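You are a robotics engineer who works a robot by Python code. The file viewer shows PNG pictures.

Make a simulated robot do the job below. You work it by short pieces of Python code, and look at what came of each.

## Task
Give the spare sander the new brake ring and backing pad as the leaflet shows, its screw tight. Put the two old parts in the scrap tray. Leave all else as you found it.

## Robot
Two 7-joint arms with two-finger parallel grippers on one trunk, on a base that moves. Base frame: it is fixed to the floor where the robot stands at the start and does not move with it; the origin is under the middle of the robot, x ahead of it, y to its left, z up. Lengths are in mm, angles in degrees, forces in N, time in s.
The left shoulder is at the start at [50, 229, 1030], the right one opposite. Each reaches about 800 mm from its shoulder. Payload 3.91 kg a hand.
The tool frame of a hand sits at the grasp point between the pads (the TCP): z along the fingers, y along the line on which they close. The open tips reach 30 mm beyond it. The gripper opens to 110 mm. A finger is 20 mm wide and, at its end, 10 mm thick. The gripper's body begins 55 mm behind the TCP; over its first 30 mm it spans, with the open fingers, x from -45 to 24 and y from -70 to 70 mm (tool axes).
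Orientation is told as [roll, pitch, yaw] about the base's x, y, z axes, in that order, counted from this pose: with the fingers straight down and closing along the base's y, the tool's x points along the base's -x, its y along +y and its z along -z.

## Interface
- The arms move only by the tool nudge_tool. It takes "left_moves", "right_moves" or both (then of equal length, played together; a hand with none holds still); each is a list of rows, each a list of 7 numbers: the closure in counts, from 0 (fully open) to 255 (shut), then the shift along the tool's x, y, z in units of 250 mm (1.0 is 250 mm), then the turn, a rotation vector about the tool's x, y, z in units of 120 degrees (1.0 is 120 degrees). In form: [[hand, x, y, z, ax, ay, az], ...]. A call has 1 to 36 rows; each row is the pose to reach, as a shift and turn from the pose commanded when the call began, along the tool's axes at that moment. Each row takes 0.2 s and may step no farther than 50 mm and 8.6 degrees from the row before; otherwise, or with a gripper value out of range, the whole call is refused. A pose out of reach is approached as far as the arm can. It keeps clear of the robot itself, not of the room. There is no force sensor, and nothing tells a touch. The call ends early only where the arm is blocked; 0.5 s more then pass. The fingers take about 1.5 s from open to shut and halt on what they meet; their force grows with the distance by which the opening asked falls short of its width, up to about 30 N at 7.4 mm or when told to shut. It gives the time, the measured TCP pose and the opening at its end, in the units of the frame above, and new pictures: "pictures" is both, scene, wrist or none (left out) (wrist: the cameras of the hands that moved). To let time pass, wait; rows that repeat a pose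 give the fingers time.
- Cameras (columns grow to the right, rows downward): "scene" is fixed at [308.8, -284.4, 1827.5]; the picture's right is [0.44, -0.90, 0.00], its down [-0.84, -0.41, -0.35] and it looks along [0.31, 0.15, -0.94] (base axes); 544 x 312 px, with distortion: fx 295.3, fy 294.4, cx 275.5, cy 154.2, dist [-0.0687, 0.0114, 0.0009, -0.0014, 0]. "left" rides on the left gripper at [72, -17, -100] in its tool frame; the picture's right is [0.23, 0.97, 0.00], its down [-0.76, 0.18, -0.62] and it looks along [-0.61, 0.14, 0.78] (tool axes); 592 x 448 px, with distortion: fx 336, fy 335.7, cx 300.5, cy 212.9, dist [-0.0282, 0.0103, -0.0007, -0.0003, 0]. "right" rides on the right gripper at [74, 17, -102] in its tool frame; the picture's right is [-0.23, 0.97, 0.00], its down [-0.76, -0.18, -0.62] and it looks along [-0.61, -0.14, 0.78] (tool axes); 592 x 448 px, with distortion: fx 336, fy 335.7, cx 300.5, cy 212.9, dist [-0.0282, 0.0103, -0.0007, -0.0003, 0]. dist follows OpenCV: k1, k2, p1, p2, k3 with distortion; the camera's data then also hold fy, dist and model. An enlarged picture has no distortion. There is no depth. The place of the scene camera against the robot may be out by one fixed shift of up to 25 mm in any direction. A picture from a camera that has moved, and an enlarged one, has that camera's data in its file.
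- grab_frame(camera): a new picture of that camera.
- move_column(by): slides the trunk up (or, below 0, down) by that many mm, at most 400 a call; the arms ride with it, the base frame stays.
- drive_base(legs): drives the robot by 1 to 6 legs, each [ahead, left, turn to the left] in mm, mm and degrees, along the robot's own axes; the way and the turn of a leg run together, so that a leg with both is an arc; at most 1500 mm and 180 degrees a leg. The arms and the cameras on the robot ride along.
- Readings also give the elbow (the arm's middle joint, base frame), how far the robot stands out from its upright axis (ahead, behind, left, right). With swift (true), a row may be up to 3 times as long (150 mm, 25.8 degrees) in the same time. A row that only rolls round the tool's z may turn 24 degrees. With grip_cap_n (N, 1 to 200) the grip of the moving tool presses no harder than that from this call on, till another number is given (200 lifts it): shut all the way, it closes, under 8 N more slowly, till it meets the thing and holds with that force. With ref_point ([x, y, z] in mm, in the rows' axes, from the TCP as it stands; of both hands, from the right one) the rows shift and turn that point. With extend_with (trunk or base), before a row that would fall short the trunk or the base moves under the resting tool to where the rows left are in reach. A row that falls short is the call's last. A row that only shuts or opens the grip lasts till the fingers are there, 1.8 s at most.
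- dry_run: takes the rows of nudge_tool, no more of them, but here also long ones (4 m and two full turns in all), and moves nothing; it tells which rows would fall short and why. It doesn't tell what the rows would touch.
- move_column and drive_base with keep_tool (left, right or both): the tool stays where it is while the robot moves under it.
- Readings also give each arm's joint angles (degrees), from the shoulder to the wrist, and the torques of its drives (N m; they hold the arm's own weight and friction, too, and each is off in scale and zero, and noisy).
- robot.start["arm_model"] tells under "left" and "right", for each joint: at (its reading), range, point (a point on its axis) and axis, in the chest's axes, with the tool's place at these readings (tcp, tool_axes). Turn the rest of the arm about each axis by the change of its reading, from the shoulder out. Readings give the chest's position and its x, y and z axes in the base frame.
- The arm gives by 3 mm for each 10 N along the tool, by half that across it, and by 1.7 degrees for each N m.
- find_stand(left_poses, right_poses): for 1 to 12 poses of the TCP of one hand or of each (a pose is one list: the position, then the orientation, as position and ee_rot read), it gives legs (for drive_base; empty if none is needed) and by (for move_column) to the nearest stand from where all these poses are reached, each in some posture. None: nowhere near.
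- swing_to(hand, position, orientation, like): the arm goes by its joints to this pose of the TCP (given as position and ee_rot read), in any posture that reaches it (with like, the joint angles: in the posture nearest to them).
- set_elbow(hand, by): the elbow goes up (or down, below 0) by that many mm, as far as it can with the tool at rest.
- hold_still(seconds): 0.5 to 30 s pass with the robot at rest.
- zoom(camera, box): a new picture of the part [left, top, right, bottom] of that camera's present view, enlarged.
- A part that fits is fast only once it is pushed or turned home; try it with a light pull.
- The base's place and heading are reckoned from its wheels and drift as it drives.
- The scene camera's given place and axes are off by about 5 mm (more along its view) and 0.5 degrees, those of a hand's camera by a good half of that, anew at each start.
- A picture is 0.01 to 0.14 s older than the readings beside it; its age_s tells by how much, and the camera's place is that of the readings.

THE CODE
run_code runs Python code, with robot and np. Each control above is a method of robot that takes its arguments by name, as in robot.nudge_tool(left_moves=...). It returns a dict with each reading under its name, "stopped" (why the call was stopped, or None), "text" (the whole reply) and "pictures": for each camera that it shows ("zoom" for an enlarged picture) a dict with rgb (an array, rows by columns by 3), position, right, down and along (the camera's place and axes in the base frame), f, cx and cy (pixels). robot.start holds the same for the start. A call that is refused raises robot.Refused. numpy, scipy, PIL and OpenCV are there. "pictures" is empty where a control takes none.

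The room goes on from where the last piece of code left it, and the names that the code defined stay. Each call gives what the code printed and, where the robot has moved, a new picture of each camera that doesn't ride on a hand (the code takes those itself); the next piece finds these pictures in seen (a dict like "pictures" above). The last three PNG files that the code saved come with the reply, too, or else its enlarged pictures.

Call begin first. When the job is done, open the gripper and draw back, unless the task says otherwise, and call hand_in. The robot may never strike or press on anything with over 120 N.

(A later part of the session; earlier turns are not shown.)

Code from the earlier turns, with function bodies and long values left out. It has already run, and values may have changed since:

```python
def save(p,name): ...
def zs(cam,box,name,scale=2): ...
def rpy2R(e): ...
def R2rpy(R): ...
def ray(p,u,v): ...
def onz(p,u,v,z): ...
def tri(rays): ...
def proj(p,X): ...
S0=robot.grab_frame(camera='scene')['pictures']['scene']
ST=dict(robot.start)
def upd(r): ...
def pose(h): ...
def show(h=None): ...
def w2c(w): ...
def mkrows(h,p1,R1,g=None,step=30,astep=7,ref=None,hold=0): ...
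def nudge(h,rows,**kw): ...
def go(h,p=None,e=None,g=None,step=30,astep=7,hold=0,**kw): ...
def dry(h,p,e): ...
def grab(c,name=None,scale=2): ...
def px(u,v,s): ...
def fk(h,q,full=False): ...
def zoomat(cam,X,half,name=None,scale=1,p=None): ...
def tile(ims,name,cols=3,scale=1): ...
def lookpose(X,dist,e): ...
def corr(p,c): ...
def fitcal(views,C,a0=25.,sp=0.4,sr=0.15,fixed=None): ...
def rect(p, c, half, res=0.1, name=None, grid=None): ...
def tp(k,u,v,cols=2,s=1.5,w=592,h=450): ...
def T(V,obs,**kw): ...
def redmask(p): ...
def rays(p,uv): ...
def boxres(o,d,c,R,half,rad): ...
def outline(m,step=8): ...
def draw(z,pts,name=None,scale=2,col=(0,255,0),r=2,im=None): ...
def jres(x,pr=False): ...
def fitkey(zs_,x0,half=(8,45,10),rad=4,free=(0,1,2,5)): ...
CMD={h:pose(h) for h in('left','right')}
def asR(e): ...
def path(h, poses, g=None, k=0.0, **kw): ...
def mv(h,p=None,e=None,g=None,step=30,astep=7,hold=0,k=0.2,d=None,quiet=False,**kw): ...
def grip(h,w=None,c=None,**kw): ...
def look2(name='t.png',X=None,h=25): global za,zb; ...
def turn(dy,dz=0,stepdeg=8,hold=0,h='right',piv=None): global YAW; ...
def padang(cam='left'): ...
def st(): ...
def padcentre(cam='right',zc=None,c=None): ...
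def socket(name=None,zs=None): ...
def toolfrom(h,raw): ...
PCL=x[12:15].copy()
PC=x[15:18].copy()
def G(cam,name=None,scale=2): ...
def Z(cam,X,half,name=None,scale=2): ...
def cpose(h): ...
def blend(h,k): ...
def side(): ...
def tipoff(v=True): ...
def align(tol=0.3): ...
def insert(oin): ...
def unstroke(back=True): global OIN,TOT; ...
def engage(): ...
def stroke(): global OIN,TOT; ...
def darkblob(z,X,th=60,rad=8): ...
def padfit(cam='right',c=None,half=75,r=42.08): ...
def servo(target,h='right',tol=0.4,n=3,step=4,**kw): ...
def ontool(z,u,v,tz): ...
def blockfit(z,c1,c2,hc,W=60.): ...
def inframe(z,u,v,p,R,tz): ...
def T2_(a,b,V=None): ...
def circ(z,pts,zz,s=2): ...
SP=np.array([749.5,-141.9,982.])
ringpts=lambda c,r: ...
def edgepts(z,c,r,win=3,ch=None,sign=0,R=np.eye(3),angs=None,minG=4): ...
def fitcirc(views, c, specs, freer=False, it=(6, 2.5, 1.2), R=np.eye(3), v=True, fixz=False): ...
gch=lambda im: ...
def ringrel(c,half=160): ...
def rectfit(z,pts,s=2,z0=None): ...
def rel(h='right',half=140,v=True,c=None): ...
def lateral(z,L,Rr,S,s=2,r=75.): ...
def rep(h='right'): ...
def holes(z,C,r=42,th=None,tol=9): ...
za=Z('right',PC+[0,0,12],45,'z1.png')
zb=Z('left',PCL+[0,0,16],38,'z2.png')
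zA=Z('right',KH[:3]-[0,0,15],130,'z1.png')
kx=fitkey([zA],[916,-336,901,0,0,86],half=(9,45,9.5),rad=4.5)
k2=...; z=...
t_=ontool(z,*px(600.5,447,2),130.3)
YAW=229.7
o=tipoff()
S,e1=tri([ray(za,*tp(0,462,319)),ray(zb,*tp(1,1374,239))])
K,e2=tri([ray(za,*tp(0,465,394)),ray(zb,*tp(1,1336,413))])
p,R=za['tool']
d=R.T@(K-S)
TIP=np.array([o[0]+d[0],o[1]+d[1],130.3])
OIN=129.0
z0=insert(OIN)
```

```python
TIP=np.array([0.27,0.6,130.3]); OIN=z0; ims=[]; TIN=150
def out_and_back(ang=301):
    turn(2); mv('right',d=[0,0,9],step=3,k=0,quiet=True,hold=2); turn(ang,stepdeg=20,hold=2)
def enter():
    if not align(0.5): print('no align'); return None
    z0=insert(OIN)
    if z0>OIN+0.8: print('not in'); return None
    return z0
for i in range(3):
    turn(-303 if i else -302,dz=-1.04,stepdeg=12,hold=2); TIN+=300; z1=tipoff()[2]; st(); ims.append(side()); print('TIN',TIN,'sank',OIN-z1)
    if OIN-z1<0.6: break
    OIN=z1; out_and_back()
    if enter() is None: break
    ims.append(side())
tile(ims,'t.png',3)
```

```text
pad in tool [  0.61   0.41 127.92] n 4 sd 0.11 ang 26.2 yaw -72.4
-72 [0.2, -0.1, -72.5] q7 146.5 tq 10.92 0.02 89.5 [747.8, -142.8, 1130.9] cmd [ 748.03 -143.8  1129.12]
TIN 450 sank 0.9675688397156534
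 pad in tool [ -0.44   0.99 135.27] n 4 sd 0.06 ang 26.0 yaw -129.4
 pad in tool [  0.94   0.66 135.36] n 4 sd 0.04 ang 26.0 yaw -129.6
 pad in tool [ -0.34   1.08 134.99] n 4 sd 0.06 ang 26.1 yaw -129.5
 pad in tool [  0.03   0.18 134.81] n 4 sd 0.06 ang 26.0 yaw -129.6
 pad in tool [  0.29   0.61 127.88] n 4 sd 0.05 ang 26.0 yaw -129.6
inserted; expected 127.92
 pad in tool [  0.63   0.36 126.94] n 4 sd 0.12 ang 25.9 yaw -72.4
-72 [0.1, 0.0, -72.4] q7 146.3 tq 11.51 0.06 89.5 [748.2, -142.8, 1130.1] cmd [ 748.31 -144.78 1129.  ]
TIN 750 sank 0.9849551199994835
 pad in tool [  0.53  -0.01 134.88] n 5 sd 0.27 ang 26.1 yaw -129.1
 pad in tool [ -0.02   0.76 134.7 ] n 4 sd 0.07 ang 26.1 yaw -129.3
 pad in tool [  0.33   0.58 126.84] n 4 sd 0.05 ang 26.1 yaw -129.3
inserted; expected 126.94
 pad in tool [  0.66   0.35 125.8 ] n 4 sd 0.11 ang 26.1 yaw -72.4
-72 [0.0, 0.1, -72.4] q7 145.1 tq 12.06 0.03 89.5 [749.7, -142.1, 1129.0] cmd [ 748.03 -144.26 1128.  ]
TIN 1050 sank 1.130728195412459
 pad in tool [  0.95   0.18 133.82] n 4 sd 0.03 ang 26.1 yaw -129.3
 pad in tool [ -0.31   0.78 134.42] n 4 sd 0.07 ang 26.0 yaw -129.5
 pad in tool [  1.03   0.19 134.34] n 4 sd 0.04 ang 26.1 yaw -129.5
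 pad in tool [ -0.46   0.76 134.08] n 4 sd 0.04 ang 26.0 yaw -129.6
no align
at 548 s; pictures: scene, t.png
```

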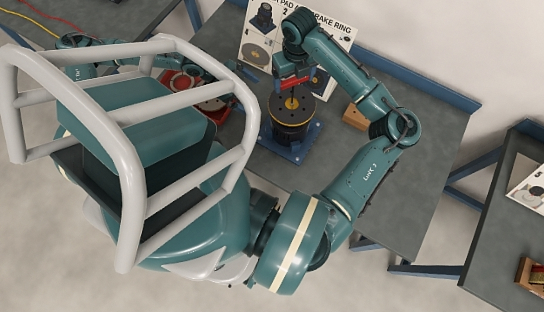

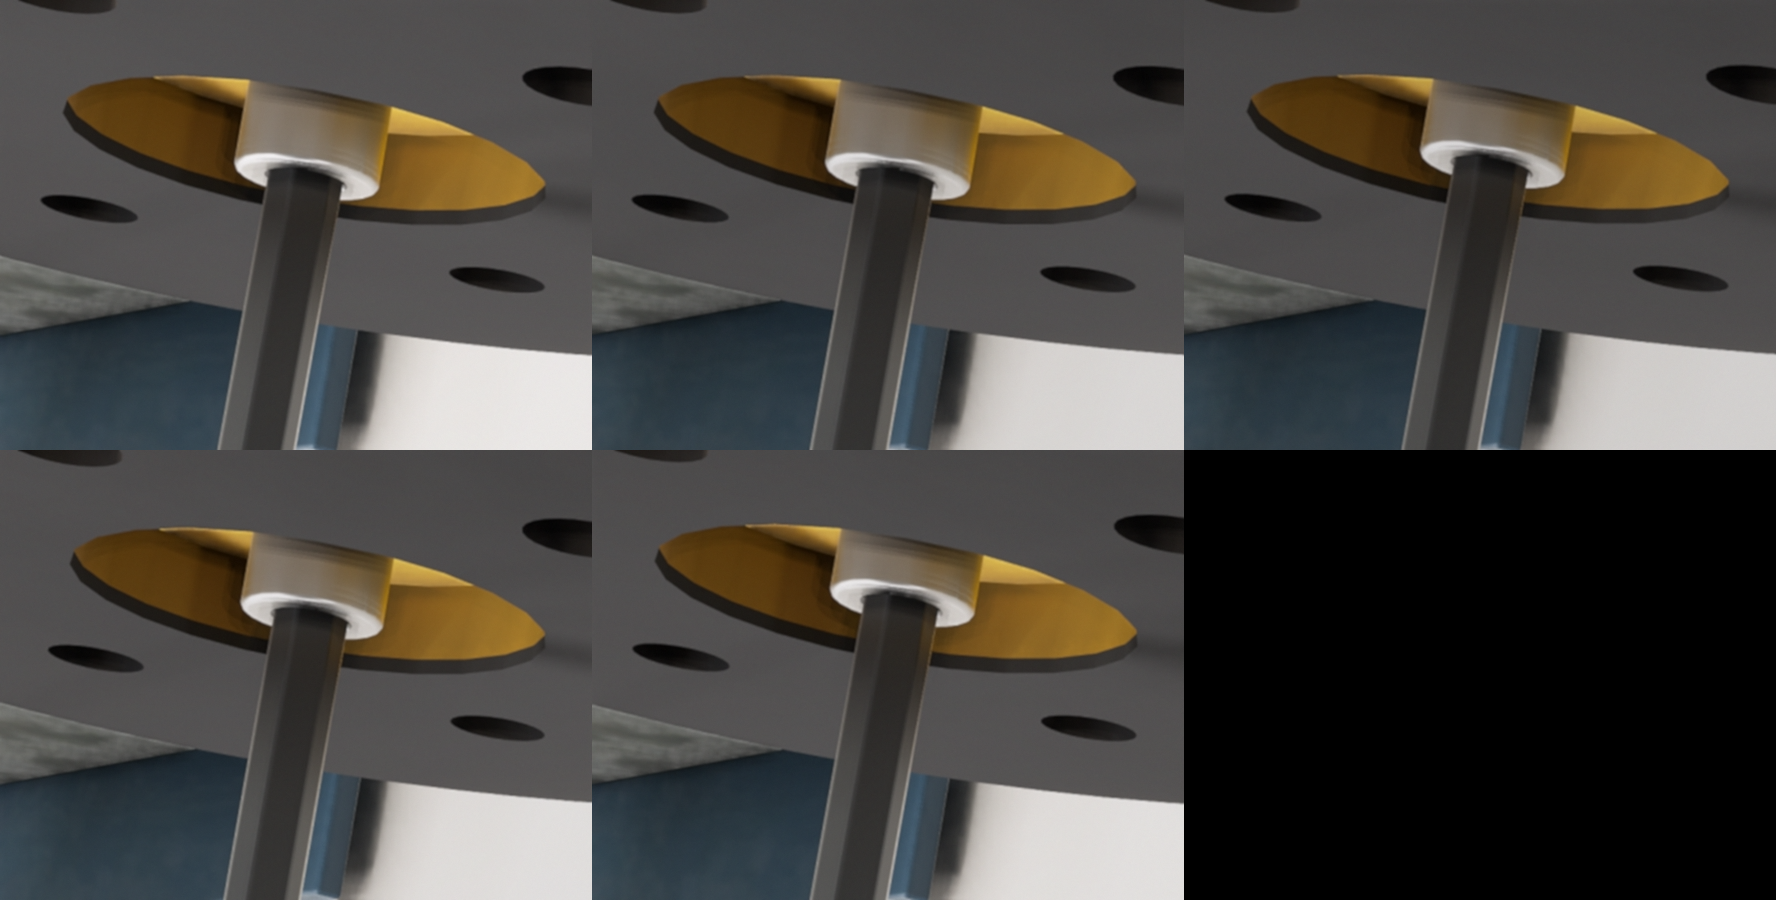

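```python
def align(tol=0.55):
    for i in range(6):
        o=tipoff(); R=CMD['right'][1]; d=R@np.r_[(o-TIP)[:2],0]; d[2]=0
        if np.linalg.norm(d)<tol: return True
        if np.linalg.norm(d)>4 or i==5: break
        mv('right',d=d*0.4,k=0,quiet=True,hold=3)
    return np.linalg.norm(d)<0.8
def tq7(): return ST['right_joint torques'][6]
def yawerr(): return round((ST['right_ee_rot'][2]-YAW+180)%360-180,1)
ims=[]
if enter() is not None:
    for i in range(10):
        turn(-30.3,dz=-0.104,stepdeg=8,hold=1); TIN+=30; z1=tipoff(False)[2]; print(TIN,round(YAW),'tq7',tq7(),'lag',yawerr(),'depth',round(z1,2),'w',ST['right_gripper_width'])
        if tq7()>0.15 or ST['stopped']: break
    OIN=z1; look2()
```

```text
pad in tool [ -0.47   0.77 134.09] n 4 sd 0.05 ang 26.0 yaw -129.6
 pad in tool [  0.58   1.07 133.87] n 4 sd 0.04 ang 26.1 yaw -129.5
 pad in tool [ -0.01  -0.39 133.56] n 5 sd 0.29 ang 26.0 yaw -129.5
 pad in tool [  0.49   0.95 134.45] n 4 sd 0.03 ang 26.0 yaw -129.5
 pad in tool [  0.31   0.58 125.85] n 4 sd 0.06 ang 26.0 yaw -129.5
inserted; expected 125.8
1080 200 tq7 0.07 lag 0.0 depth 125.66 w 89.5
1110 170 tq7 0.06 lag 0.1 depth 125.54 w 89.5
1140 140 tq7 0.07 lag 0.1 depth 125.48 w 89.5
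1170 109 tq7 0.03 lag 0.2 depth 125.46 w 89.5
1200 79 tq7 0.08 lag -0.1 depth 125.25 w 89.5
1230 49 tq7 0.08 lag -0.1 depth 125.17 w 89.5
1260 19 tq7 0.11 lag -0.3 depth 125.02 w 89.5
1290 -12 tq7 0.08 lag -0.1 depth 124.88 w 89.5
1320 -42 tq7 0.09 lag 0.2 depth 124.75 w 89.5
1350 -72 tq7 0.07 lag -0.4 depth 124.75 w 89.5
at 564 s; pictures: scene, t.png
```

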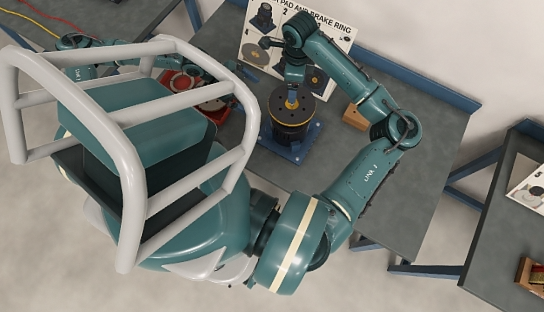

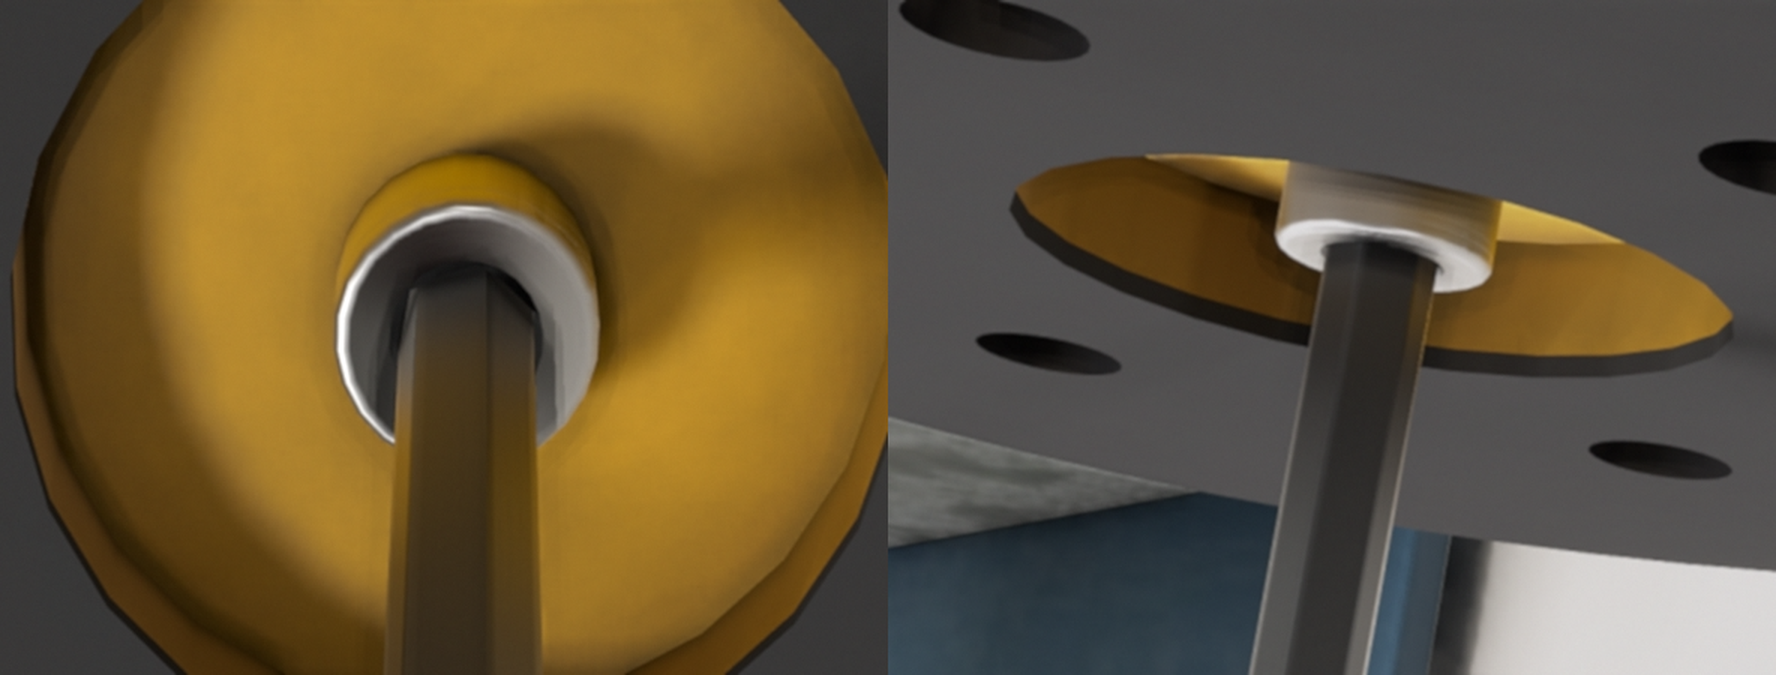

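```python
out_and_back()
if enter() is not None:
    for i in range(48):
        turn(-6,dz=-0.02,stepdeg=3,hold=1); TIN+=6
        if i%4==0 or tq7()>0.13: print(TIN,round(YAW),'tq7',tq7(),'lag',yawerr(),'depth',round(tipoff(False)[2],2),'w',ST['right_gripper_width'])
        if tq7()>0.25 or ST['stopped']: break
    look2()
```

```text
pad in tool [ -0.27   1.5  132.24] n 4 sd 0.05 ang 26.0 yaw -129.4
 pad in tool [ -0.15   0.91 132.1 ] n 4 sd 0.08 ang 26.1 yaw -129.1
 pad in tool [  0.08   0.52 131.89] n 4 sd 0.05 ang 26.0 yaw -129.2
 pad in tool [  0.15   0.49 124.74] n 4 sd 0.04 ang 26.0 yaw -129.2
inserted; expected 124.75
1356 225 tq7 0.06 lag 0.1 depth 124.72 w 89.5
1380 201 tq7 0.09 lag 0.0 depth 124.69 w 89.5
1404 177 tq7 0.1 lag 0.3 depth 124.55 w 89.5
1428 153 tq7 0.09 lag 0.2 depth 124.55 w 89.5
1434 147 tq7 0.15 lag 0.1 depth 124.52 w 89.5
1440 141 tq7 0.2 lag -0.2 depth 124.45 w 89.5
1446 135 tq7 0.2 lag 0.1 depth 124.5 w 89.5
1452 129 tq7 0.24 lag 0.1 depth 124.46 w 89.5
1458 123 tq7 0.24 lag 0.1 depth 124.76 w 89.5
1464 117 tq7 0.25 lag 0.2 depth 124.53 w 89.5
1470 111 tq7 0.32 lag -0.1 depth 124.42 w 89.5
at 587 s; pictures: scene, t.png
```

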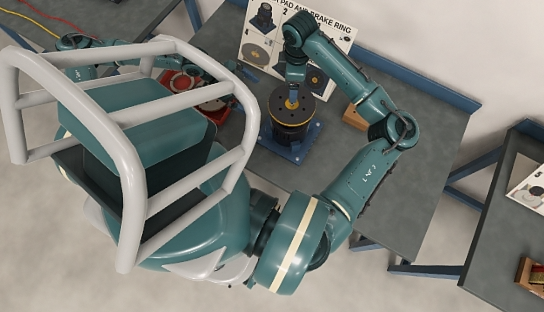

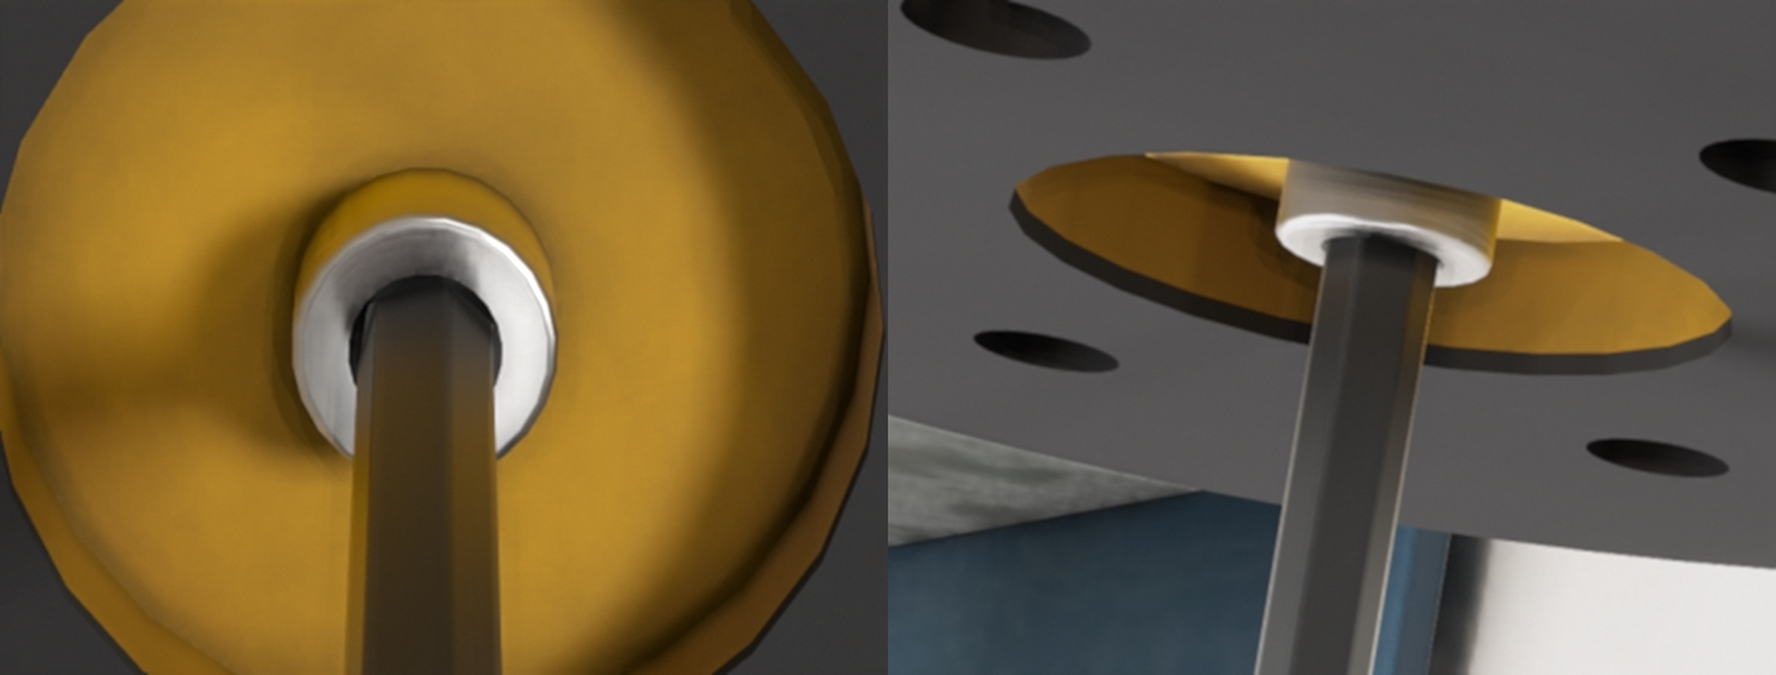

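```python
for i in range(30):
    turn(-3,stepdeg=1.5,hold=2); TIN+=3
    x_,n,sd,z=padfit(); p,R=z['tool']
    print(TIN,round(YAW),'tq7',tq7(),'lag',yawerr(),'depth',round((R.T@(x_[:3]-p))[2],2),'padang',round(x_[3],1),'w',ST['right_gripper_width'])
    if tq7()>0.8 or abs(yawerr())>2 or ST['stopped']: break
look2(); G('right','r.png')
```

```text
1473 108 tq7 0.29 lag 0.1 depth 124.48 padang 25.8 w 89.5
1476 105 tq7 0.24 lag 0.1 depth 124.5 padang 25.8 w 89.5
1479 102 tq7 0.27 lag -0.1 depth 124.46 padang 25.7 w 89.5
1482 99 tq7 0.28 lag 0.0 depth 124.54 padang 25.7 w 89.5
1485 96 tq7 0.34 lag 0.0 depth 124.45 padang 25.6 w 89.5
1488 93 tq7 0.34 lag 0.1 depth 124.42 padang 25.5 w 89.5
1491 90 tq7 0.34 lag -0.1 depth 124.46 padang 25.6 w 89.5
1494 87 tq7 0.37 lag 0.0 depth 124.44 padang 25.4 w 89.5
1497 84 tq7 0.33 lag 0.2 depth 124.41 padang 25.4 w 89.5
1500 81 tq7 0.35 lag 0.1 depth 124.38 padang 25.3 w 89.5
1503 78 tq7 0.38 lag 0.2 depth 124.48 padang 25.4 w 89.5
1506 75 tq7 0.41 lag 0.0 depth 124.45 padang 25.3 w 89.5
1509 72 tq7 0.42 lag 0.1 depth 124.53 padang 25.3 w 89.5
1512 69 tq7 0.44 lag 0.2 depth 124.52 padang 25.2 w 89.5
1515 66 tq7 0.46 lag 0.2 depth 124.51 padang 25.2 w 89.5
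1518 63 tq7 0.51 lag 0.0 depth 124.61 padang 25.2 w 89.5
1521 60 tq7 0.51 lag 0.1 depth 124.47 padang 25.1 w 89.5
1524 57 tq7 0.48 lag 0.3 depth 124.4 padang 25.1 w 89.5
1527 54 tq7 0.48 lag 0.1 depth 124.53 padang 24.9 w 89.5
1530 51 tq7 0.58 lag 0.1 depth 124.44 padang 24.9 w 89.5
1533 48 tq7 0.59 lag 0.2 depth 124.5 padang 24.8 w 89.5
1536 45 tq7 0.52 lag 0.0 depth 124.49 padang 24.7 w 89.5
1539 42 tq7 0.59 lag 0.3 depth 124.42 padang 24.7 w 89.5
1542 39 tq7 0.54 lag 0.0 depth 124.54 padang 24.7 w 89.5
1545 36 tq7 0.67 lag 0.1 depth 124.49 padang 24.5 w 89.5
1548 33 tq7 0.64 lag 0.0 depth 124.45 padang 24.5 w 89.5
1551 30 tq7 0.63 lag 0.0 depth 124.52 padang 24.4 w 89.5
1554 27 tq7 0.6 lag 0.1 depth 124.5 padang 24.4 w 89.5
1557 24 tq7 0.71 lag 0.2 depth 124.53 padang 24.4 w 89.5
1560 21 tq7 0.71 lag 0.0 depth 124.54 padang 24.3 w 89.5
at 615 s; pictures: scene, t.png, r.png
```

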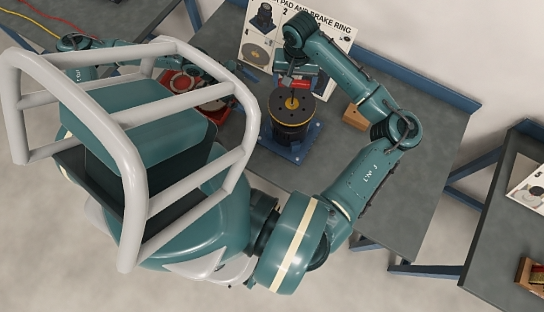

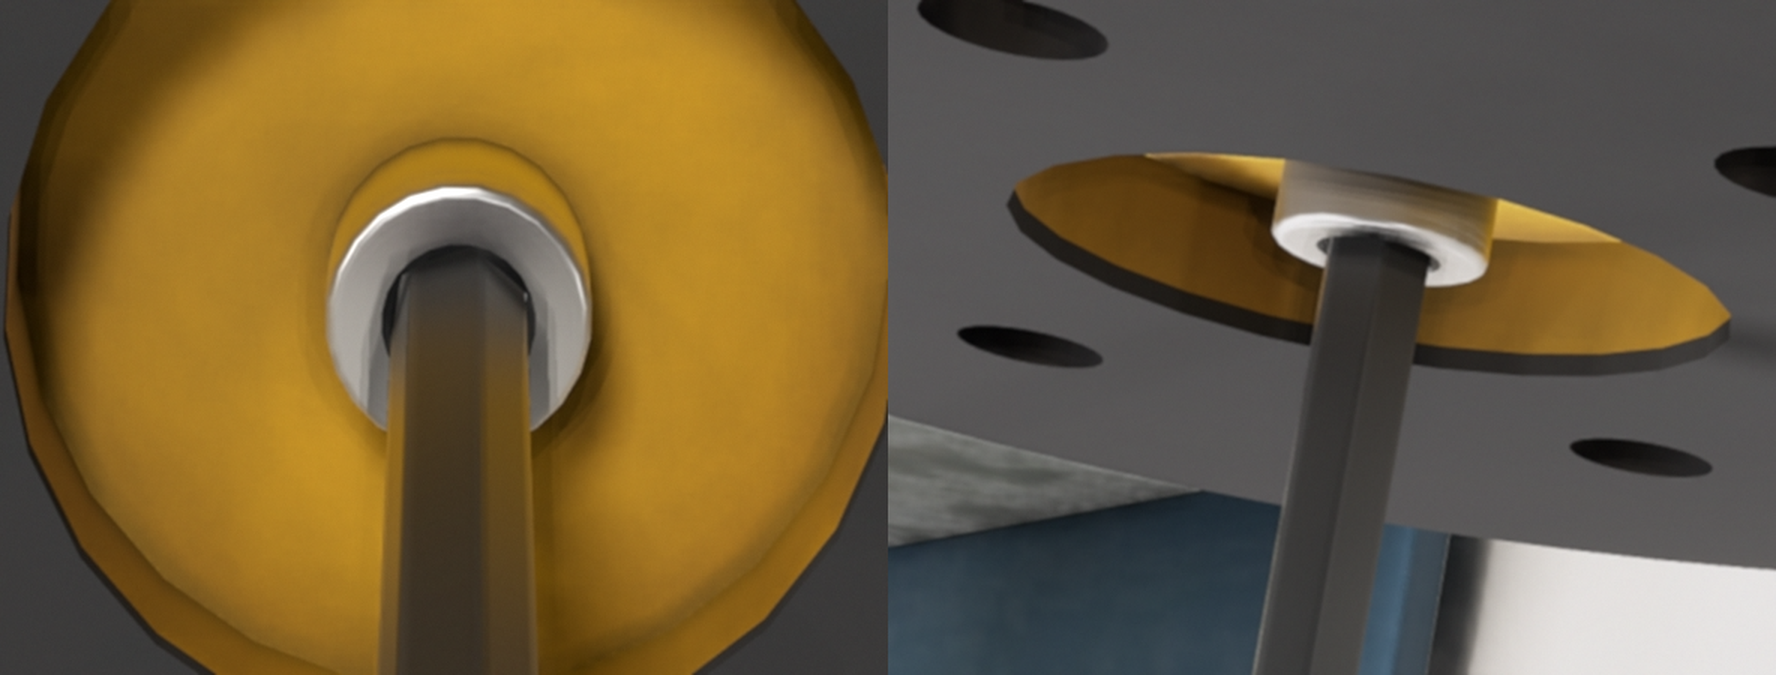

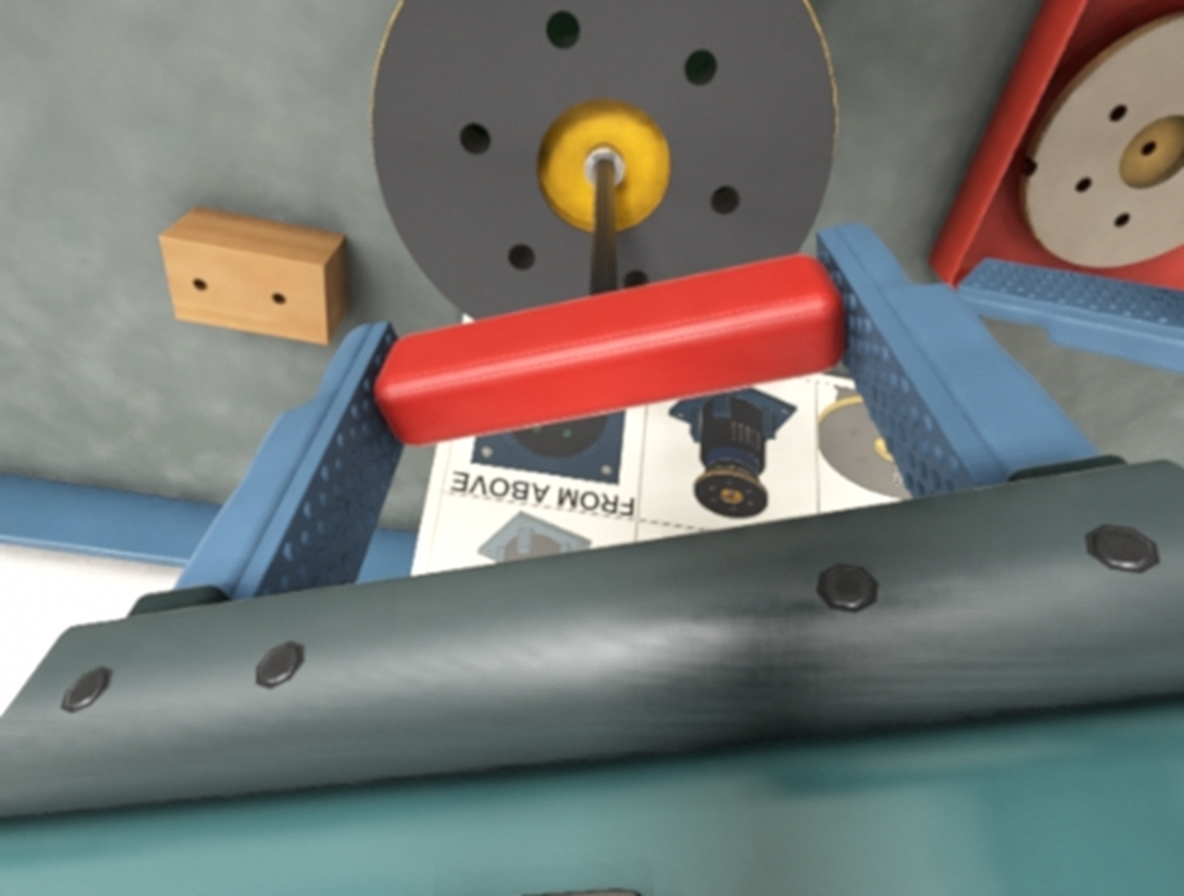

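```python
for i in range(6):
    turn(1.5,stepdeg=1.5,hold=2); print(round(YAW,1),tq7(),yawerr())
    if tq7()<0.12: break
mv('right',d=[0,0,10],step=2.5,k=0,quiet=True,hold=2); tipoff()
mv('right',d=[0,0,35],step=10,k=0.3,quiet=True,hold=2)
x_,n,sd,z=padfit(); print(x_)
za=Z('right',PC,25); rect(za,x_[:3]+[0,0,-0.9],10,0.025,'z2.png',grid=5); zb=Z('left',PCL+[0,0,4],25,'z1.png')
```

```text
22.2 0.18 -0.7
23.7 0.03 -1.0
 pad in tool [  1.94  -0.78 134.16] n 4 sd 0.06 ang 24.5 yaw 23.6
[ 748.05 -144.64 1002.22   24.51]
at 619 s; pictures: scene, z2.png, z1.png
```

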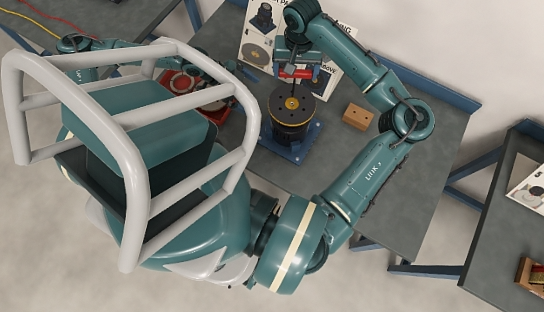

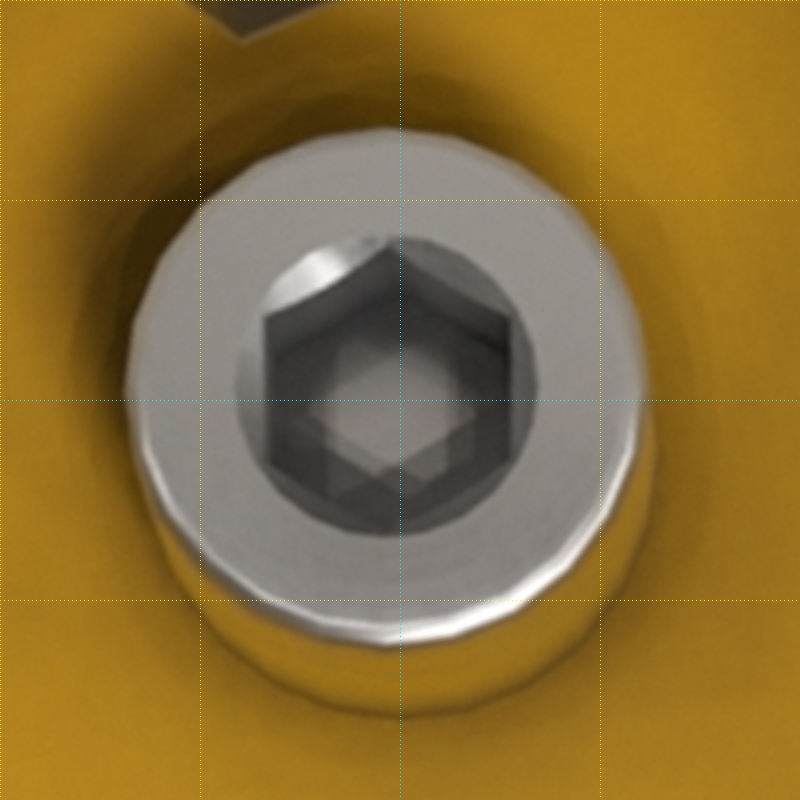

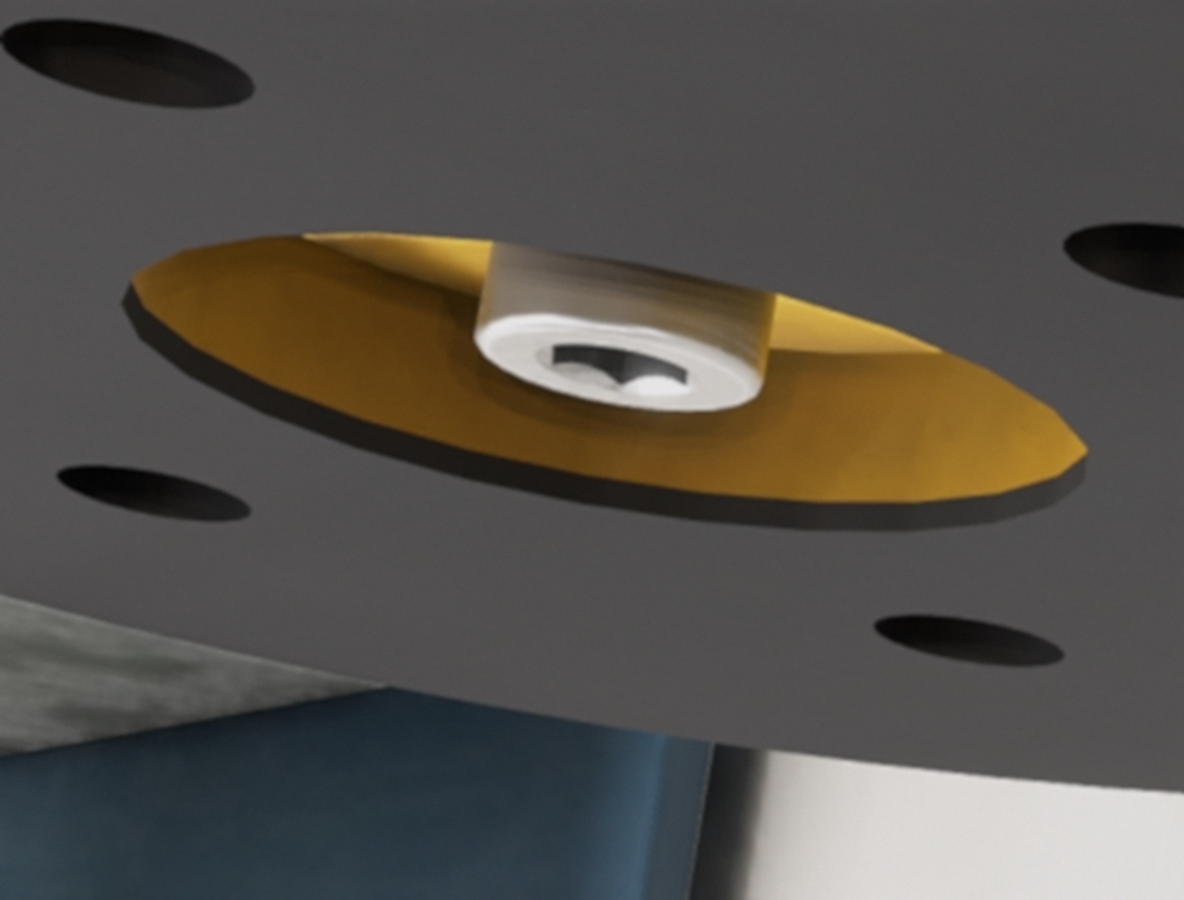

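```python
mv('right',[870,-330,1175],[0,0,-4],k=0.4)
mv('right',[915.3,-335.8,1020],[0,0,-4],k=0.4)
mv('right',[915.3,-335.8,970],[0,0,-4],step=15,hold=3,k=0.3); show('right')
z=Z('right',[915,-350,830],50); p,R=z['tool']; draw(z,[p+R@TIP,np.r_[(p+R@TIP)[:2],830]],'z1.png')
zk=Z('right',p+R@[0,0,15],150); k2=fitkey([zk],[*(p+R@[0,0,15]),0,0,-4],half=(9,45,9.5),rad=4.5); print(R2rpy(R))
```

```text
mv: off by [1.6 2.  0.2] 0.5
mv: off by [ 0.1  1.2 -2.1] 0.2
mv: off by [ 1.8  0.9 -0.4] 0.2
right p [917.1, -334.9, 969.6] r [-0.1, -0.1, -4.1] w 89.5 q [77.3, 23.7, -84.8, 47.2, 81.4, -82.1, 27.8] tq [16.45, 1.23, 4.16, 0.46, 0.19, -0.05, 0.05] elb [637.5, -437.6, 1201.4] t 624.7
[ 916.87 -336.84  953.48    0.      0.     -4.05] 0.230365794931977 -0.020533555396693676
[-0.   -0.09 -3.98]
at 625 s; pictures: scene, z1.png
```

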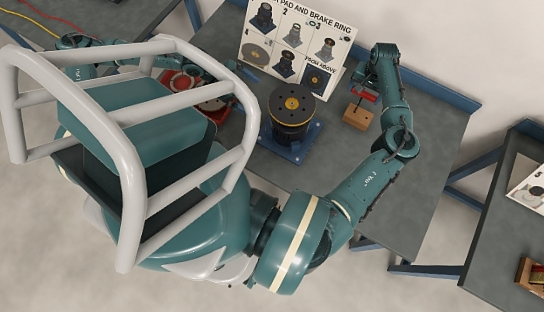

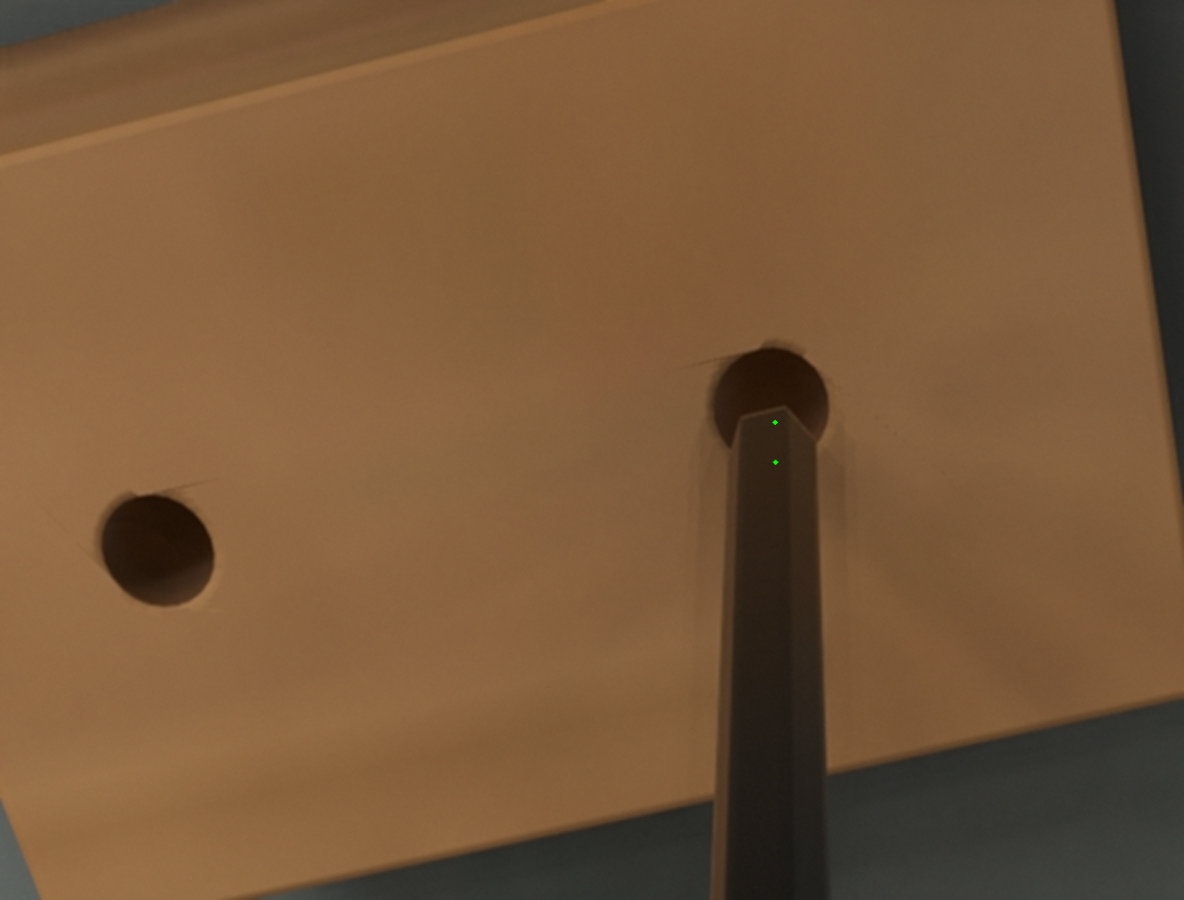

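```python
TIP=ontool(z,*px(774,449,2),130.5); o=blockfit(z,px(158,550,2),px(771,406,2),px(771,406,2),W=50.); print(TIP)
mv('right',d=CMD['right'][1]@np.r_[(o-TIP)[:2]*0.7,0],k=0,hold=2,quiet=True)
dz=o[2]-TIP[2]; print(dz)
mv('right',d=[0,0,-(dz+6)],k=0,step=3,hold=3,quiet=True); rep(); a=Z('right',[915,-345,830],40,'z1.png')
```

```text
z 830.373908440393 hole [ 915.67 -335.82  830.37] in tool [  1.61   0.6  139.44]
[  1.12   0.7  130.5 ]
8.944080807555935
cmd [ 915.47 -336.06  955.  ] cam [ 916.13 -336.24  956.01] rd [917.0, -335.8, 957.3] [-0.1, -0.1, -4.1] [16.11, 1.27, 4.13, 0.31, 0.14, -0.02, 0.05]
at 627 s; pictures: scene, z1.png
```

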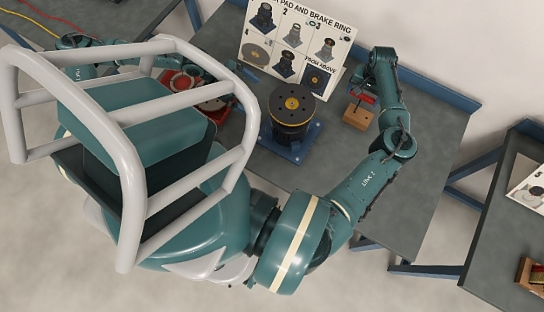

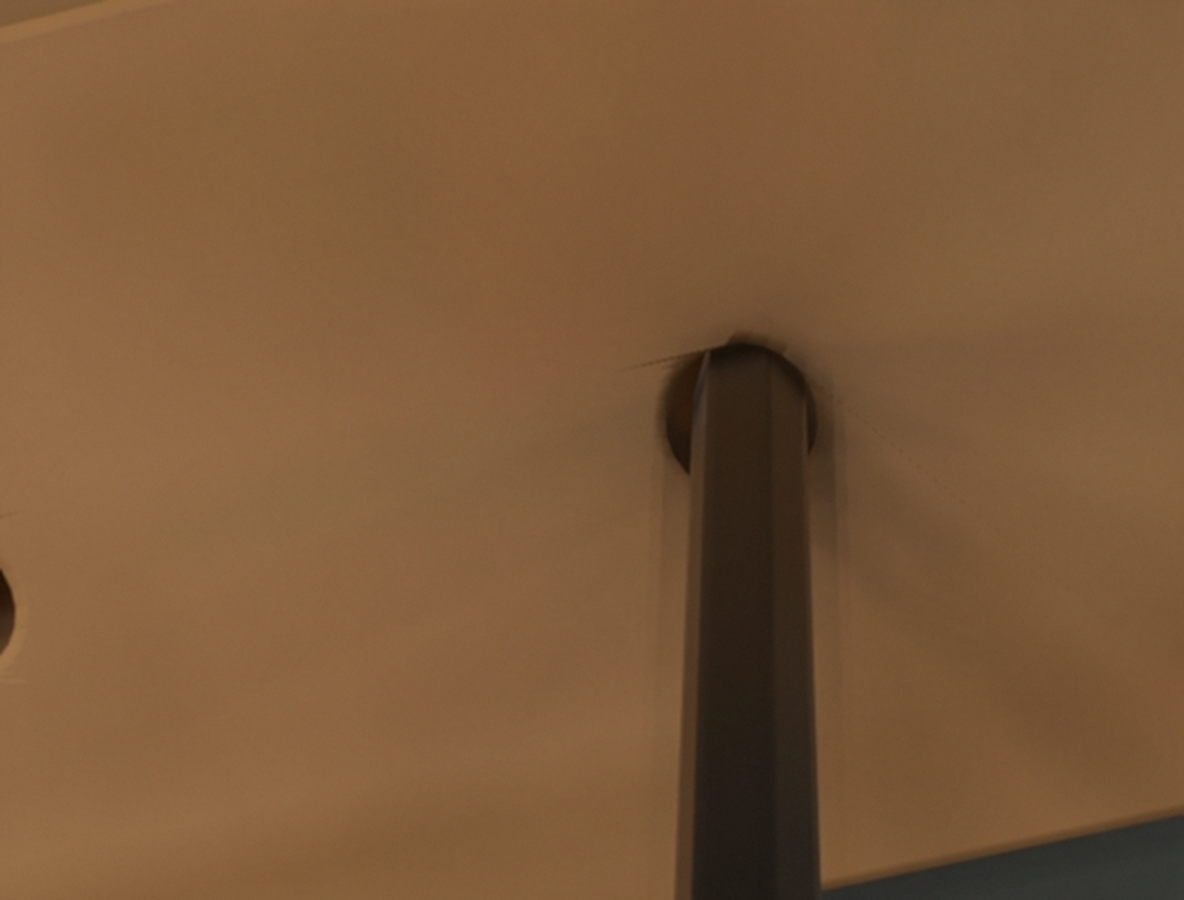

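```python
mv('right',d=[-0.3,-0.3,-38.8],step=6,k=0,hold=3,quiet=True); rep()
grip('right',w=96); grip('right',c=0)
mv('right',d=[0,0,60],step=15,k=0.3,hold=2); a=Z('right',[915,-345,870],130)
mv('right',[850,-330,1090],[0,0,-4],k=0.3)
mv('left',[690,20,1000],[0,-55,-68],k=0.3,hold=2); b=Z('left',SP,110)
mv('right',lookpose(PC,120,[0,15,0]),[0,15,0],k=0.3,hold=3); x_,n,sd,c=padfit(half=130); print(x_,n,sd)
mv('left',[700,120,1060],[0,-20,-60],k=0.3); mv('left',[745,290,1060],[0,5,-30],k=0.3,hold=2); d=G('left')
tile([a,b,c,d],'t.png',2,1.5)
```

```text
cmd [ 915.17 -336.36  916.2 ] cam [ 916.   -336.88  917.96] rd [916.2, -334.9, 915.8] [0.0, 0.0, -3.8] [16.04, 1.4, 3.73, 0.5, 0.16, -0.05, 0.04]
right width 96.2
right width 110.1
mv: off by [ 0.64  2.53 -0.88] 0.4
[ 748.05 -143.42 1002.73   24.44] 6 0.04370635768815221
at 640 s; pictures: scene, t.png
```

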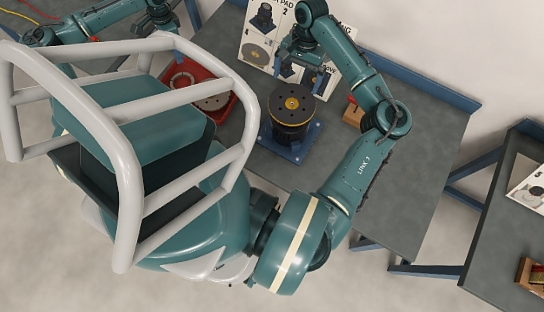

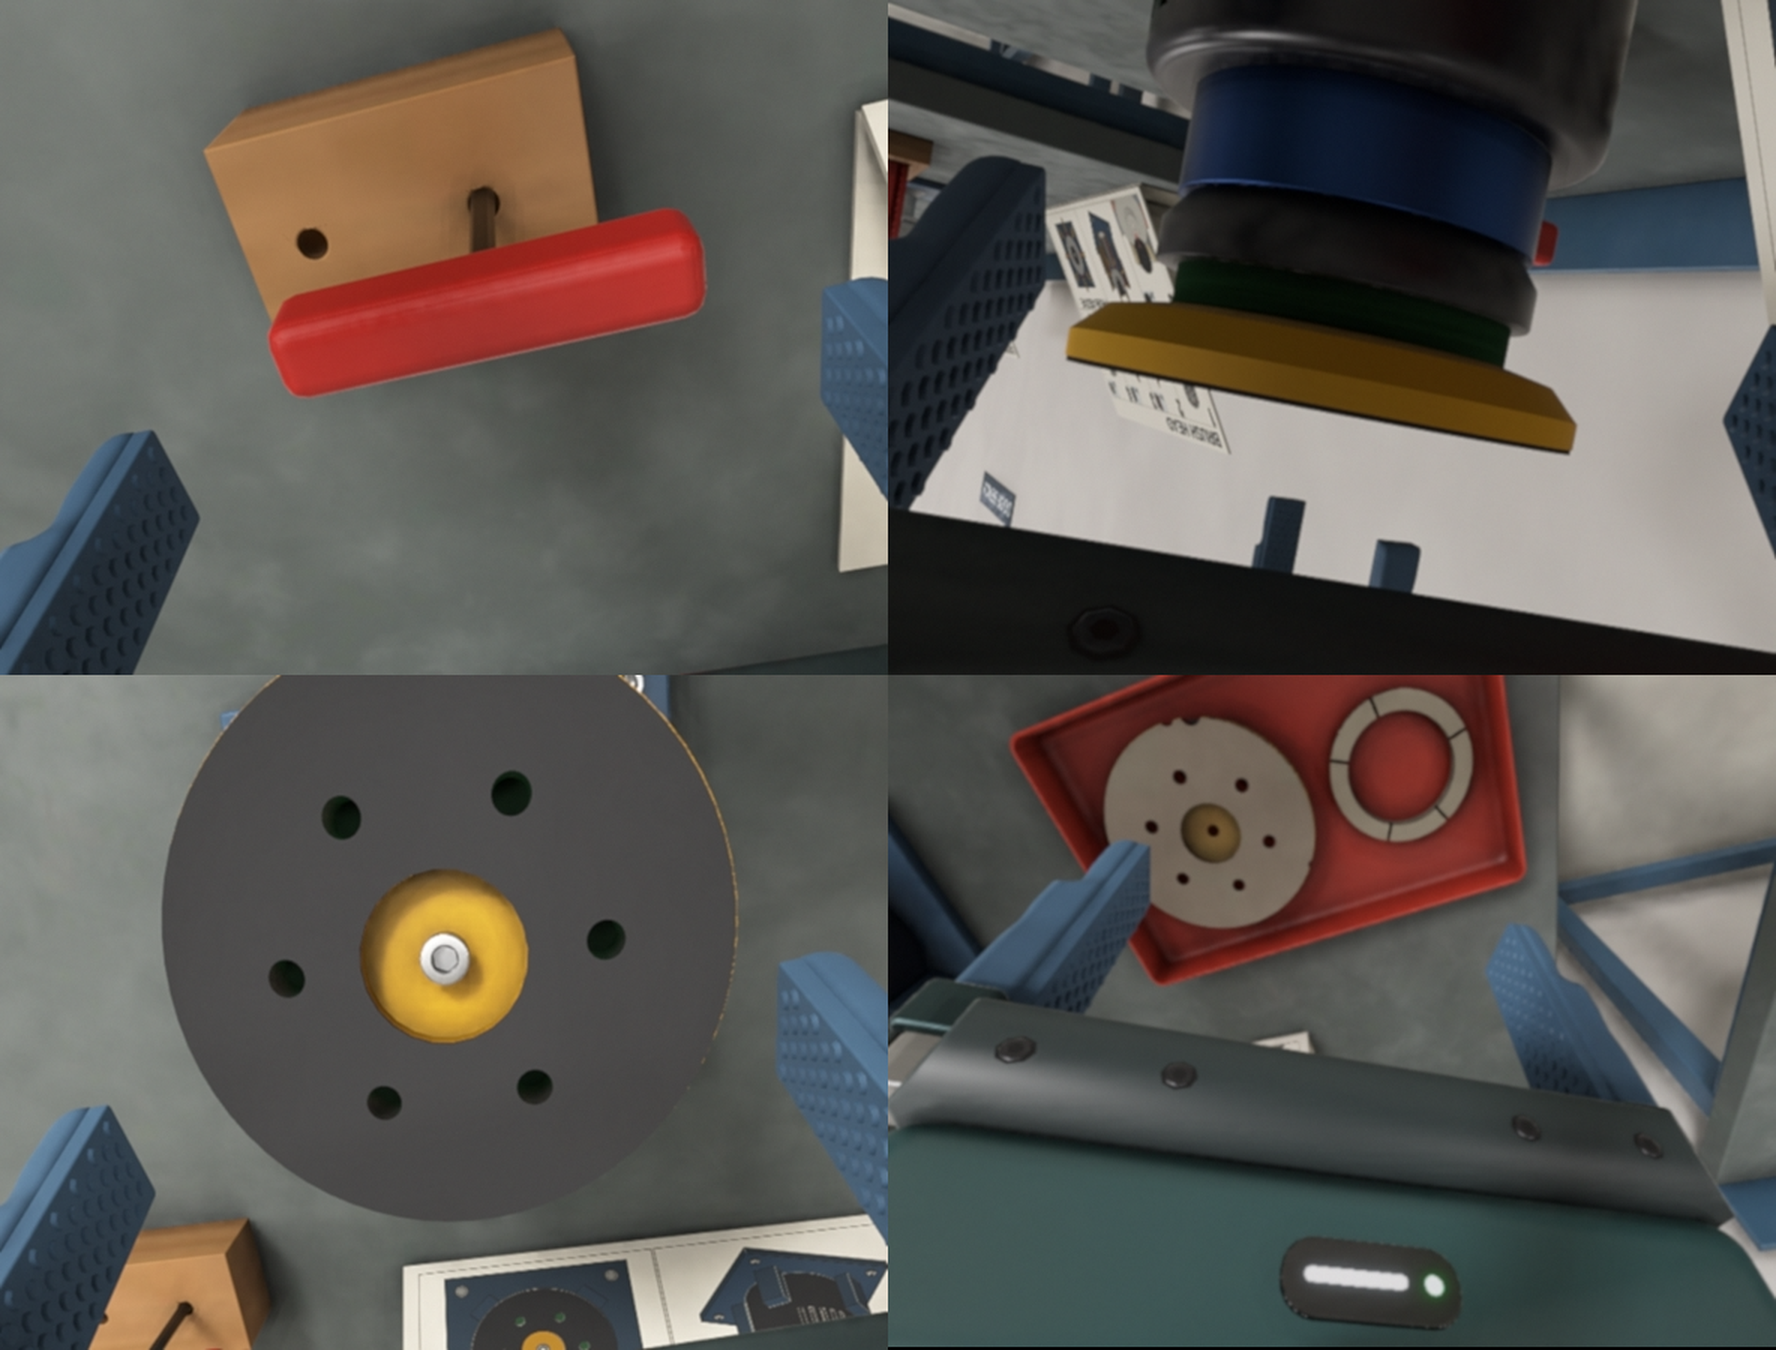

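```python
mv('right',[640,-480,1150],[0,0,0],k=0.3,quiet=True); mv('left',[660,240,1140],[0,0,0],k=0.3,quiet=True)
r=upd(robot.drive_base(legs=[[-290,0,0]])); show()
upd(robot.hold_still(seconds=2))
S1=grab('scene'); tile([S0,S1],'t.png',1,2)
zs('scene',[240,60,400,190],'z1.png')
```

```text
left p [369.2, 239.2, 1139.3] r [0.1, -0.1, -0.3] w 110.1 q [89.9, 78.3, -78.4, 121.0, 95.8, -99.8, 42.5] tq [8.71, 0.37, 4.75, -0.28, 0.0, 0.05, -0.04] elb [137.9, 424.3, 1274.8] t 646.6
right p [351.6, -479.6, 1151.0] r [0.1, 0.0, -0.1] w 110.1 q [78.3, 85.6, -63.8, 121.8, 97.1, -102.8, 37.3] tq [5.96, 1.85, 5.22, -1.36, 0.17, 0.02, 0.07] elb [107.6, -645.6, 1272.8] t 646.6
at 649 s; pictures: scene, t.png, z1.png
```

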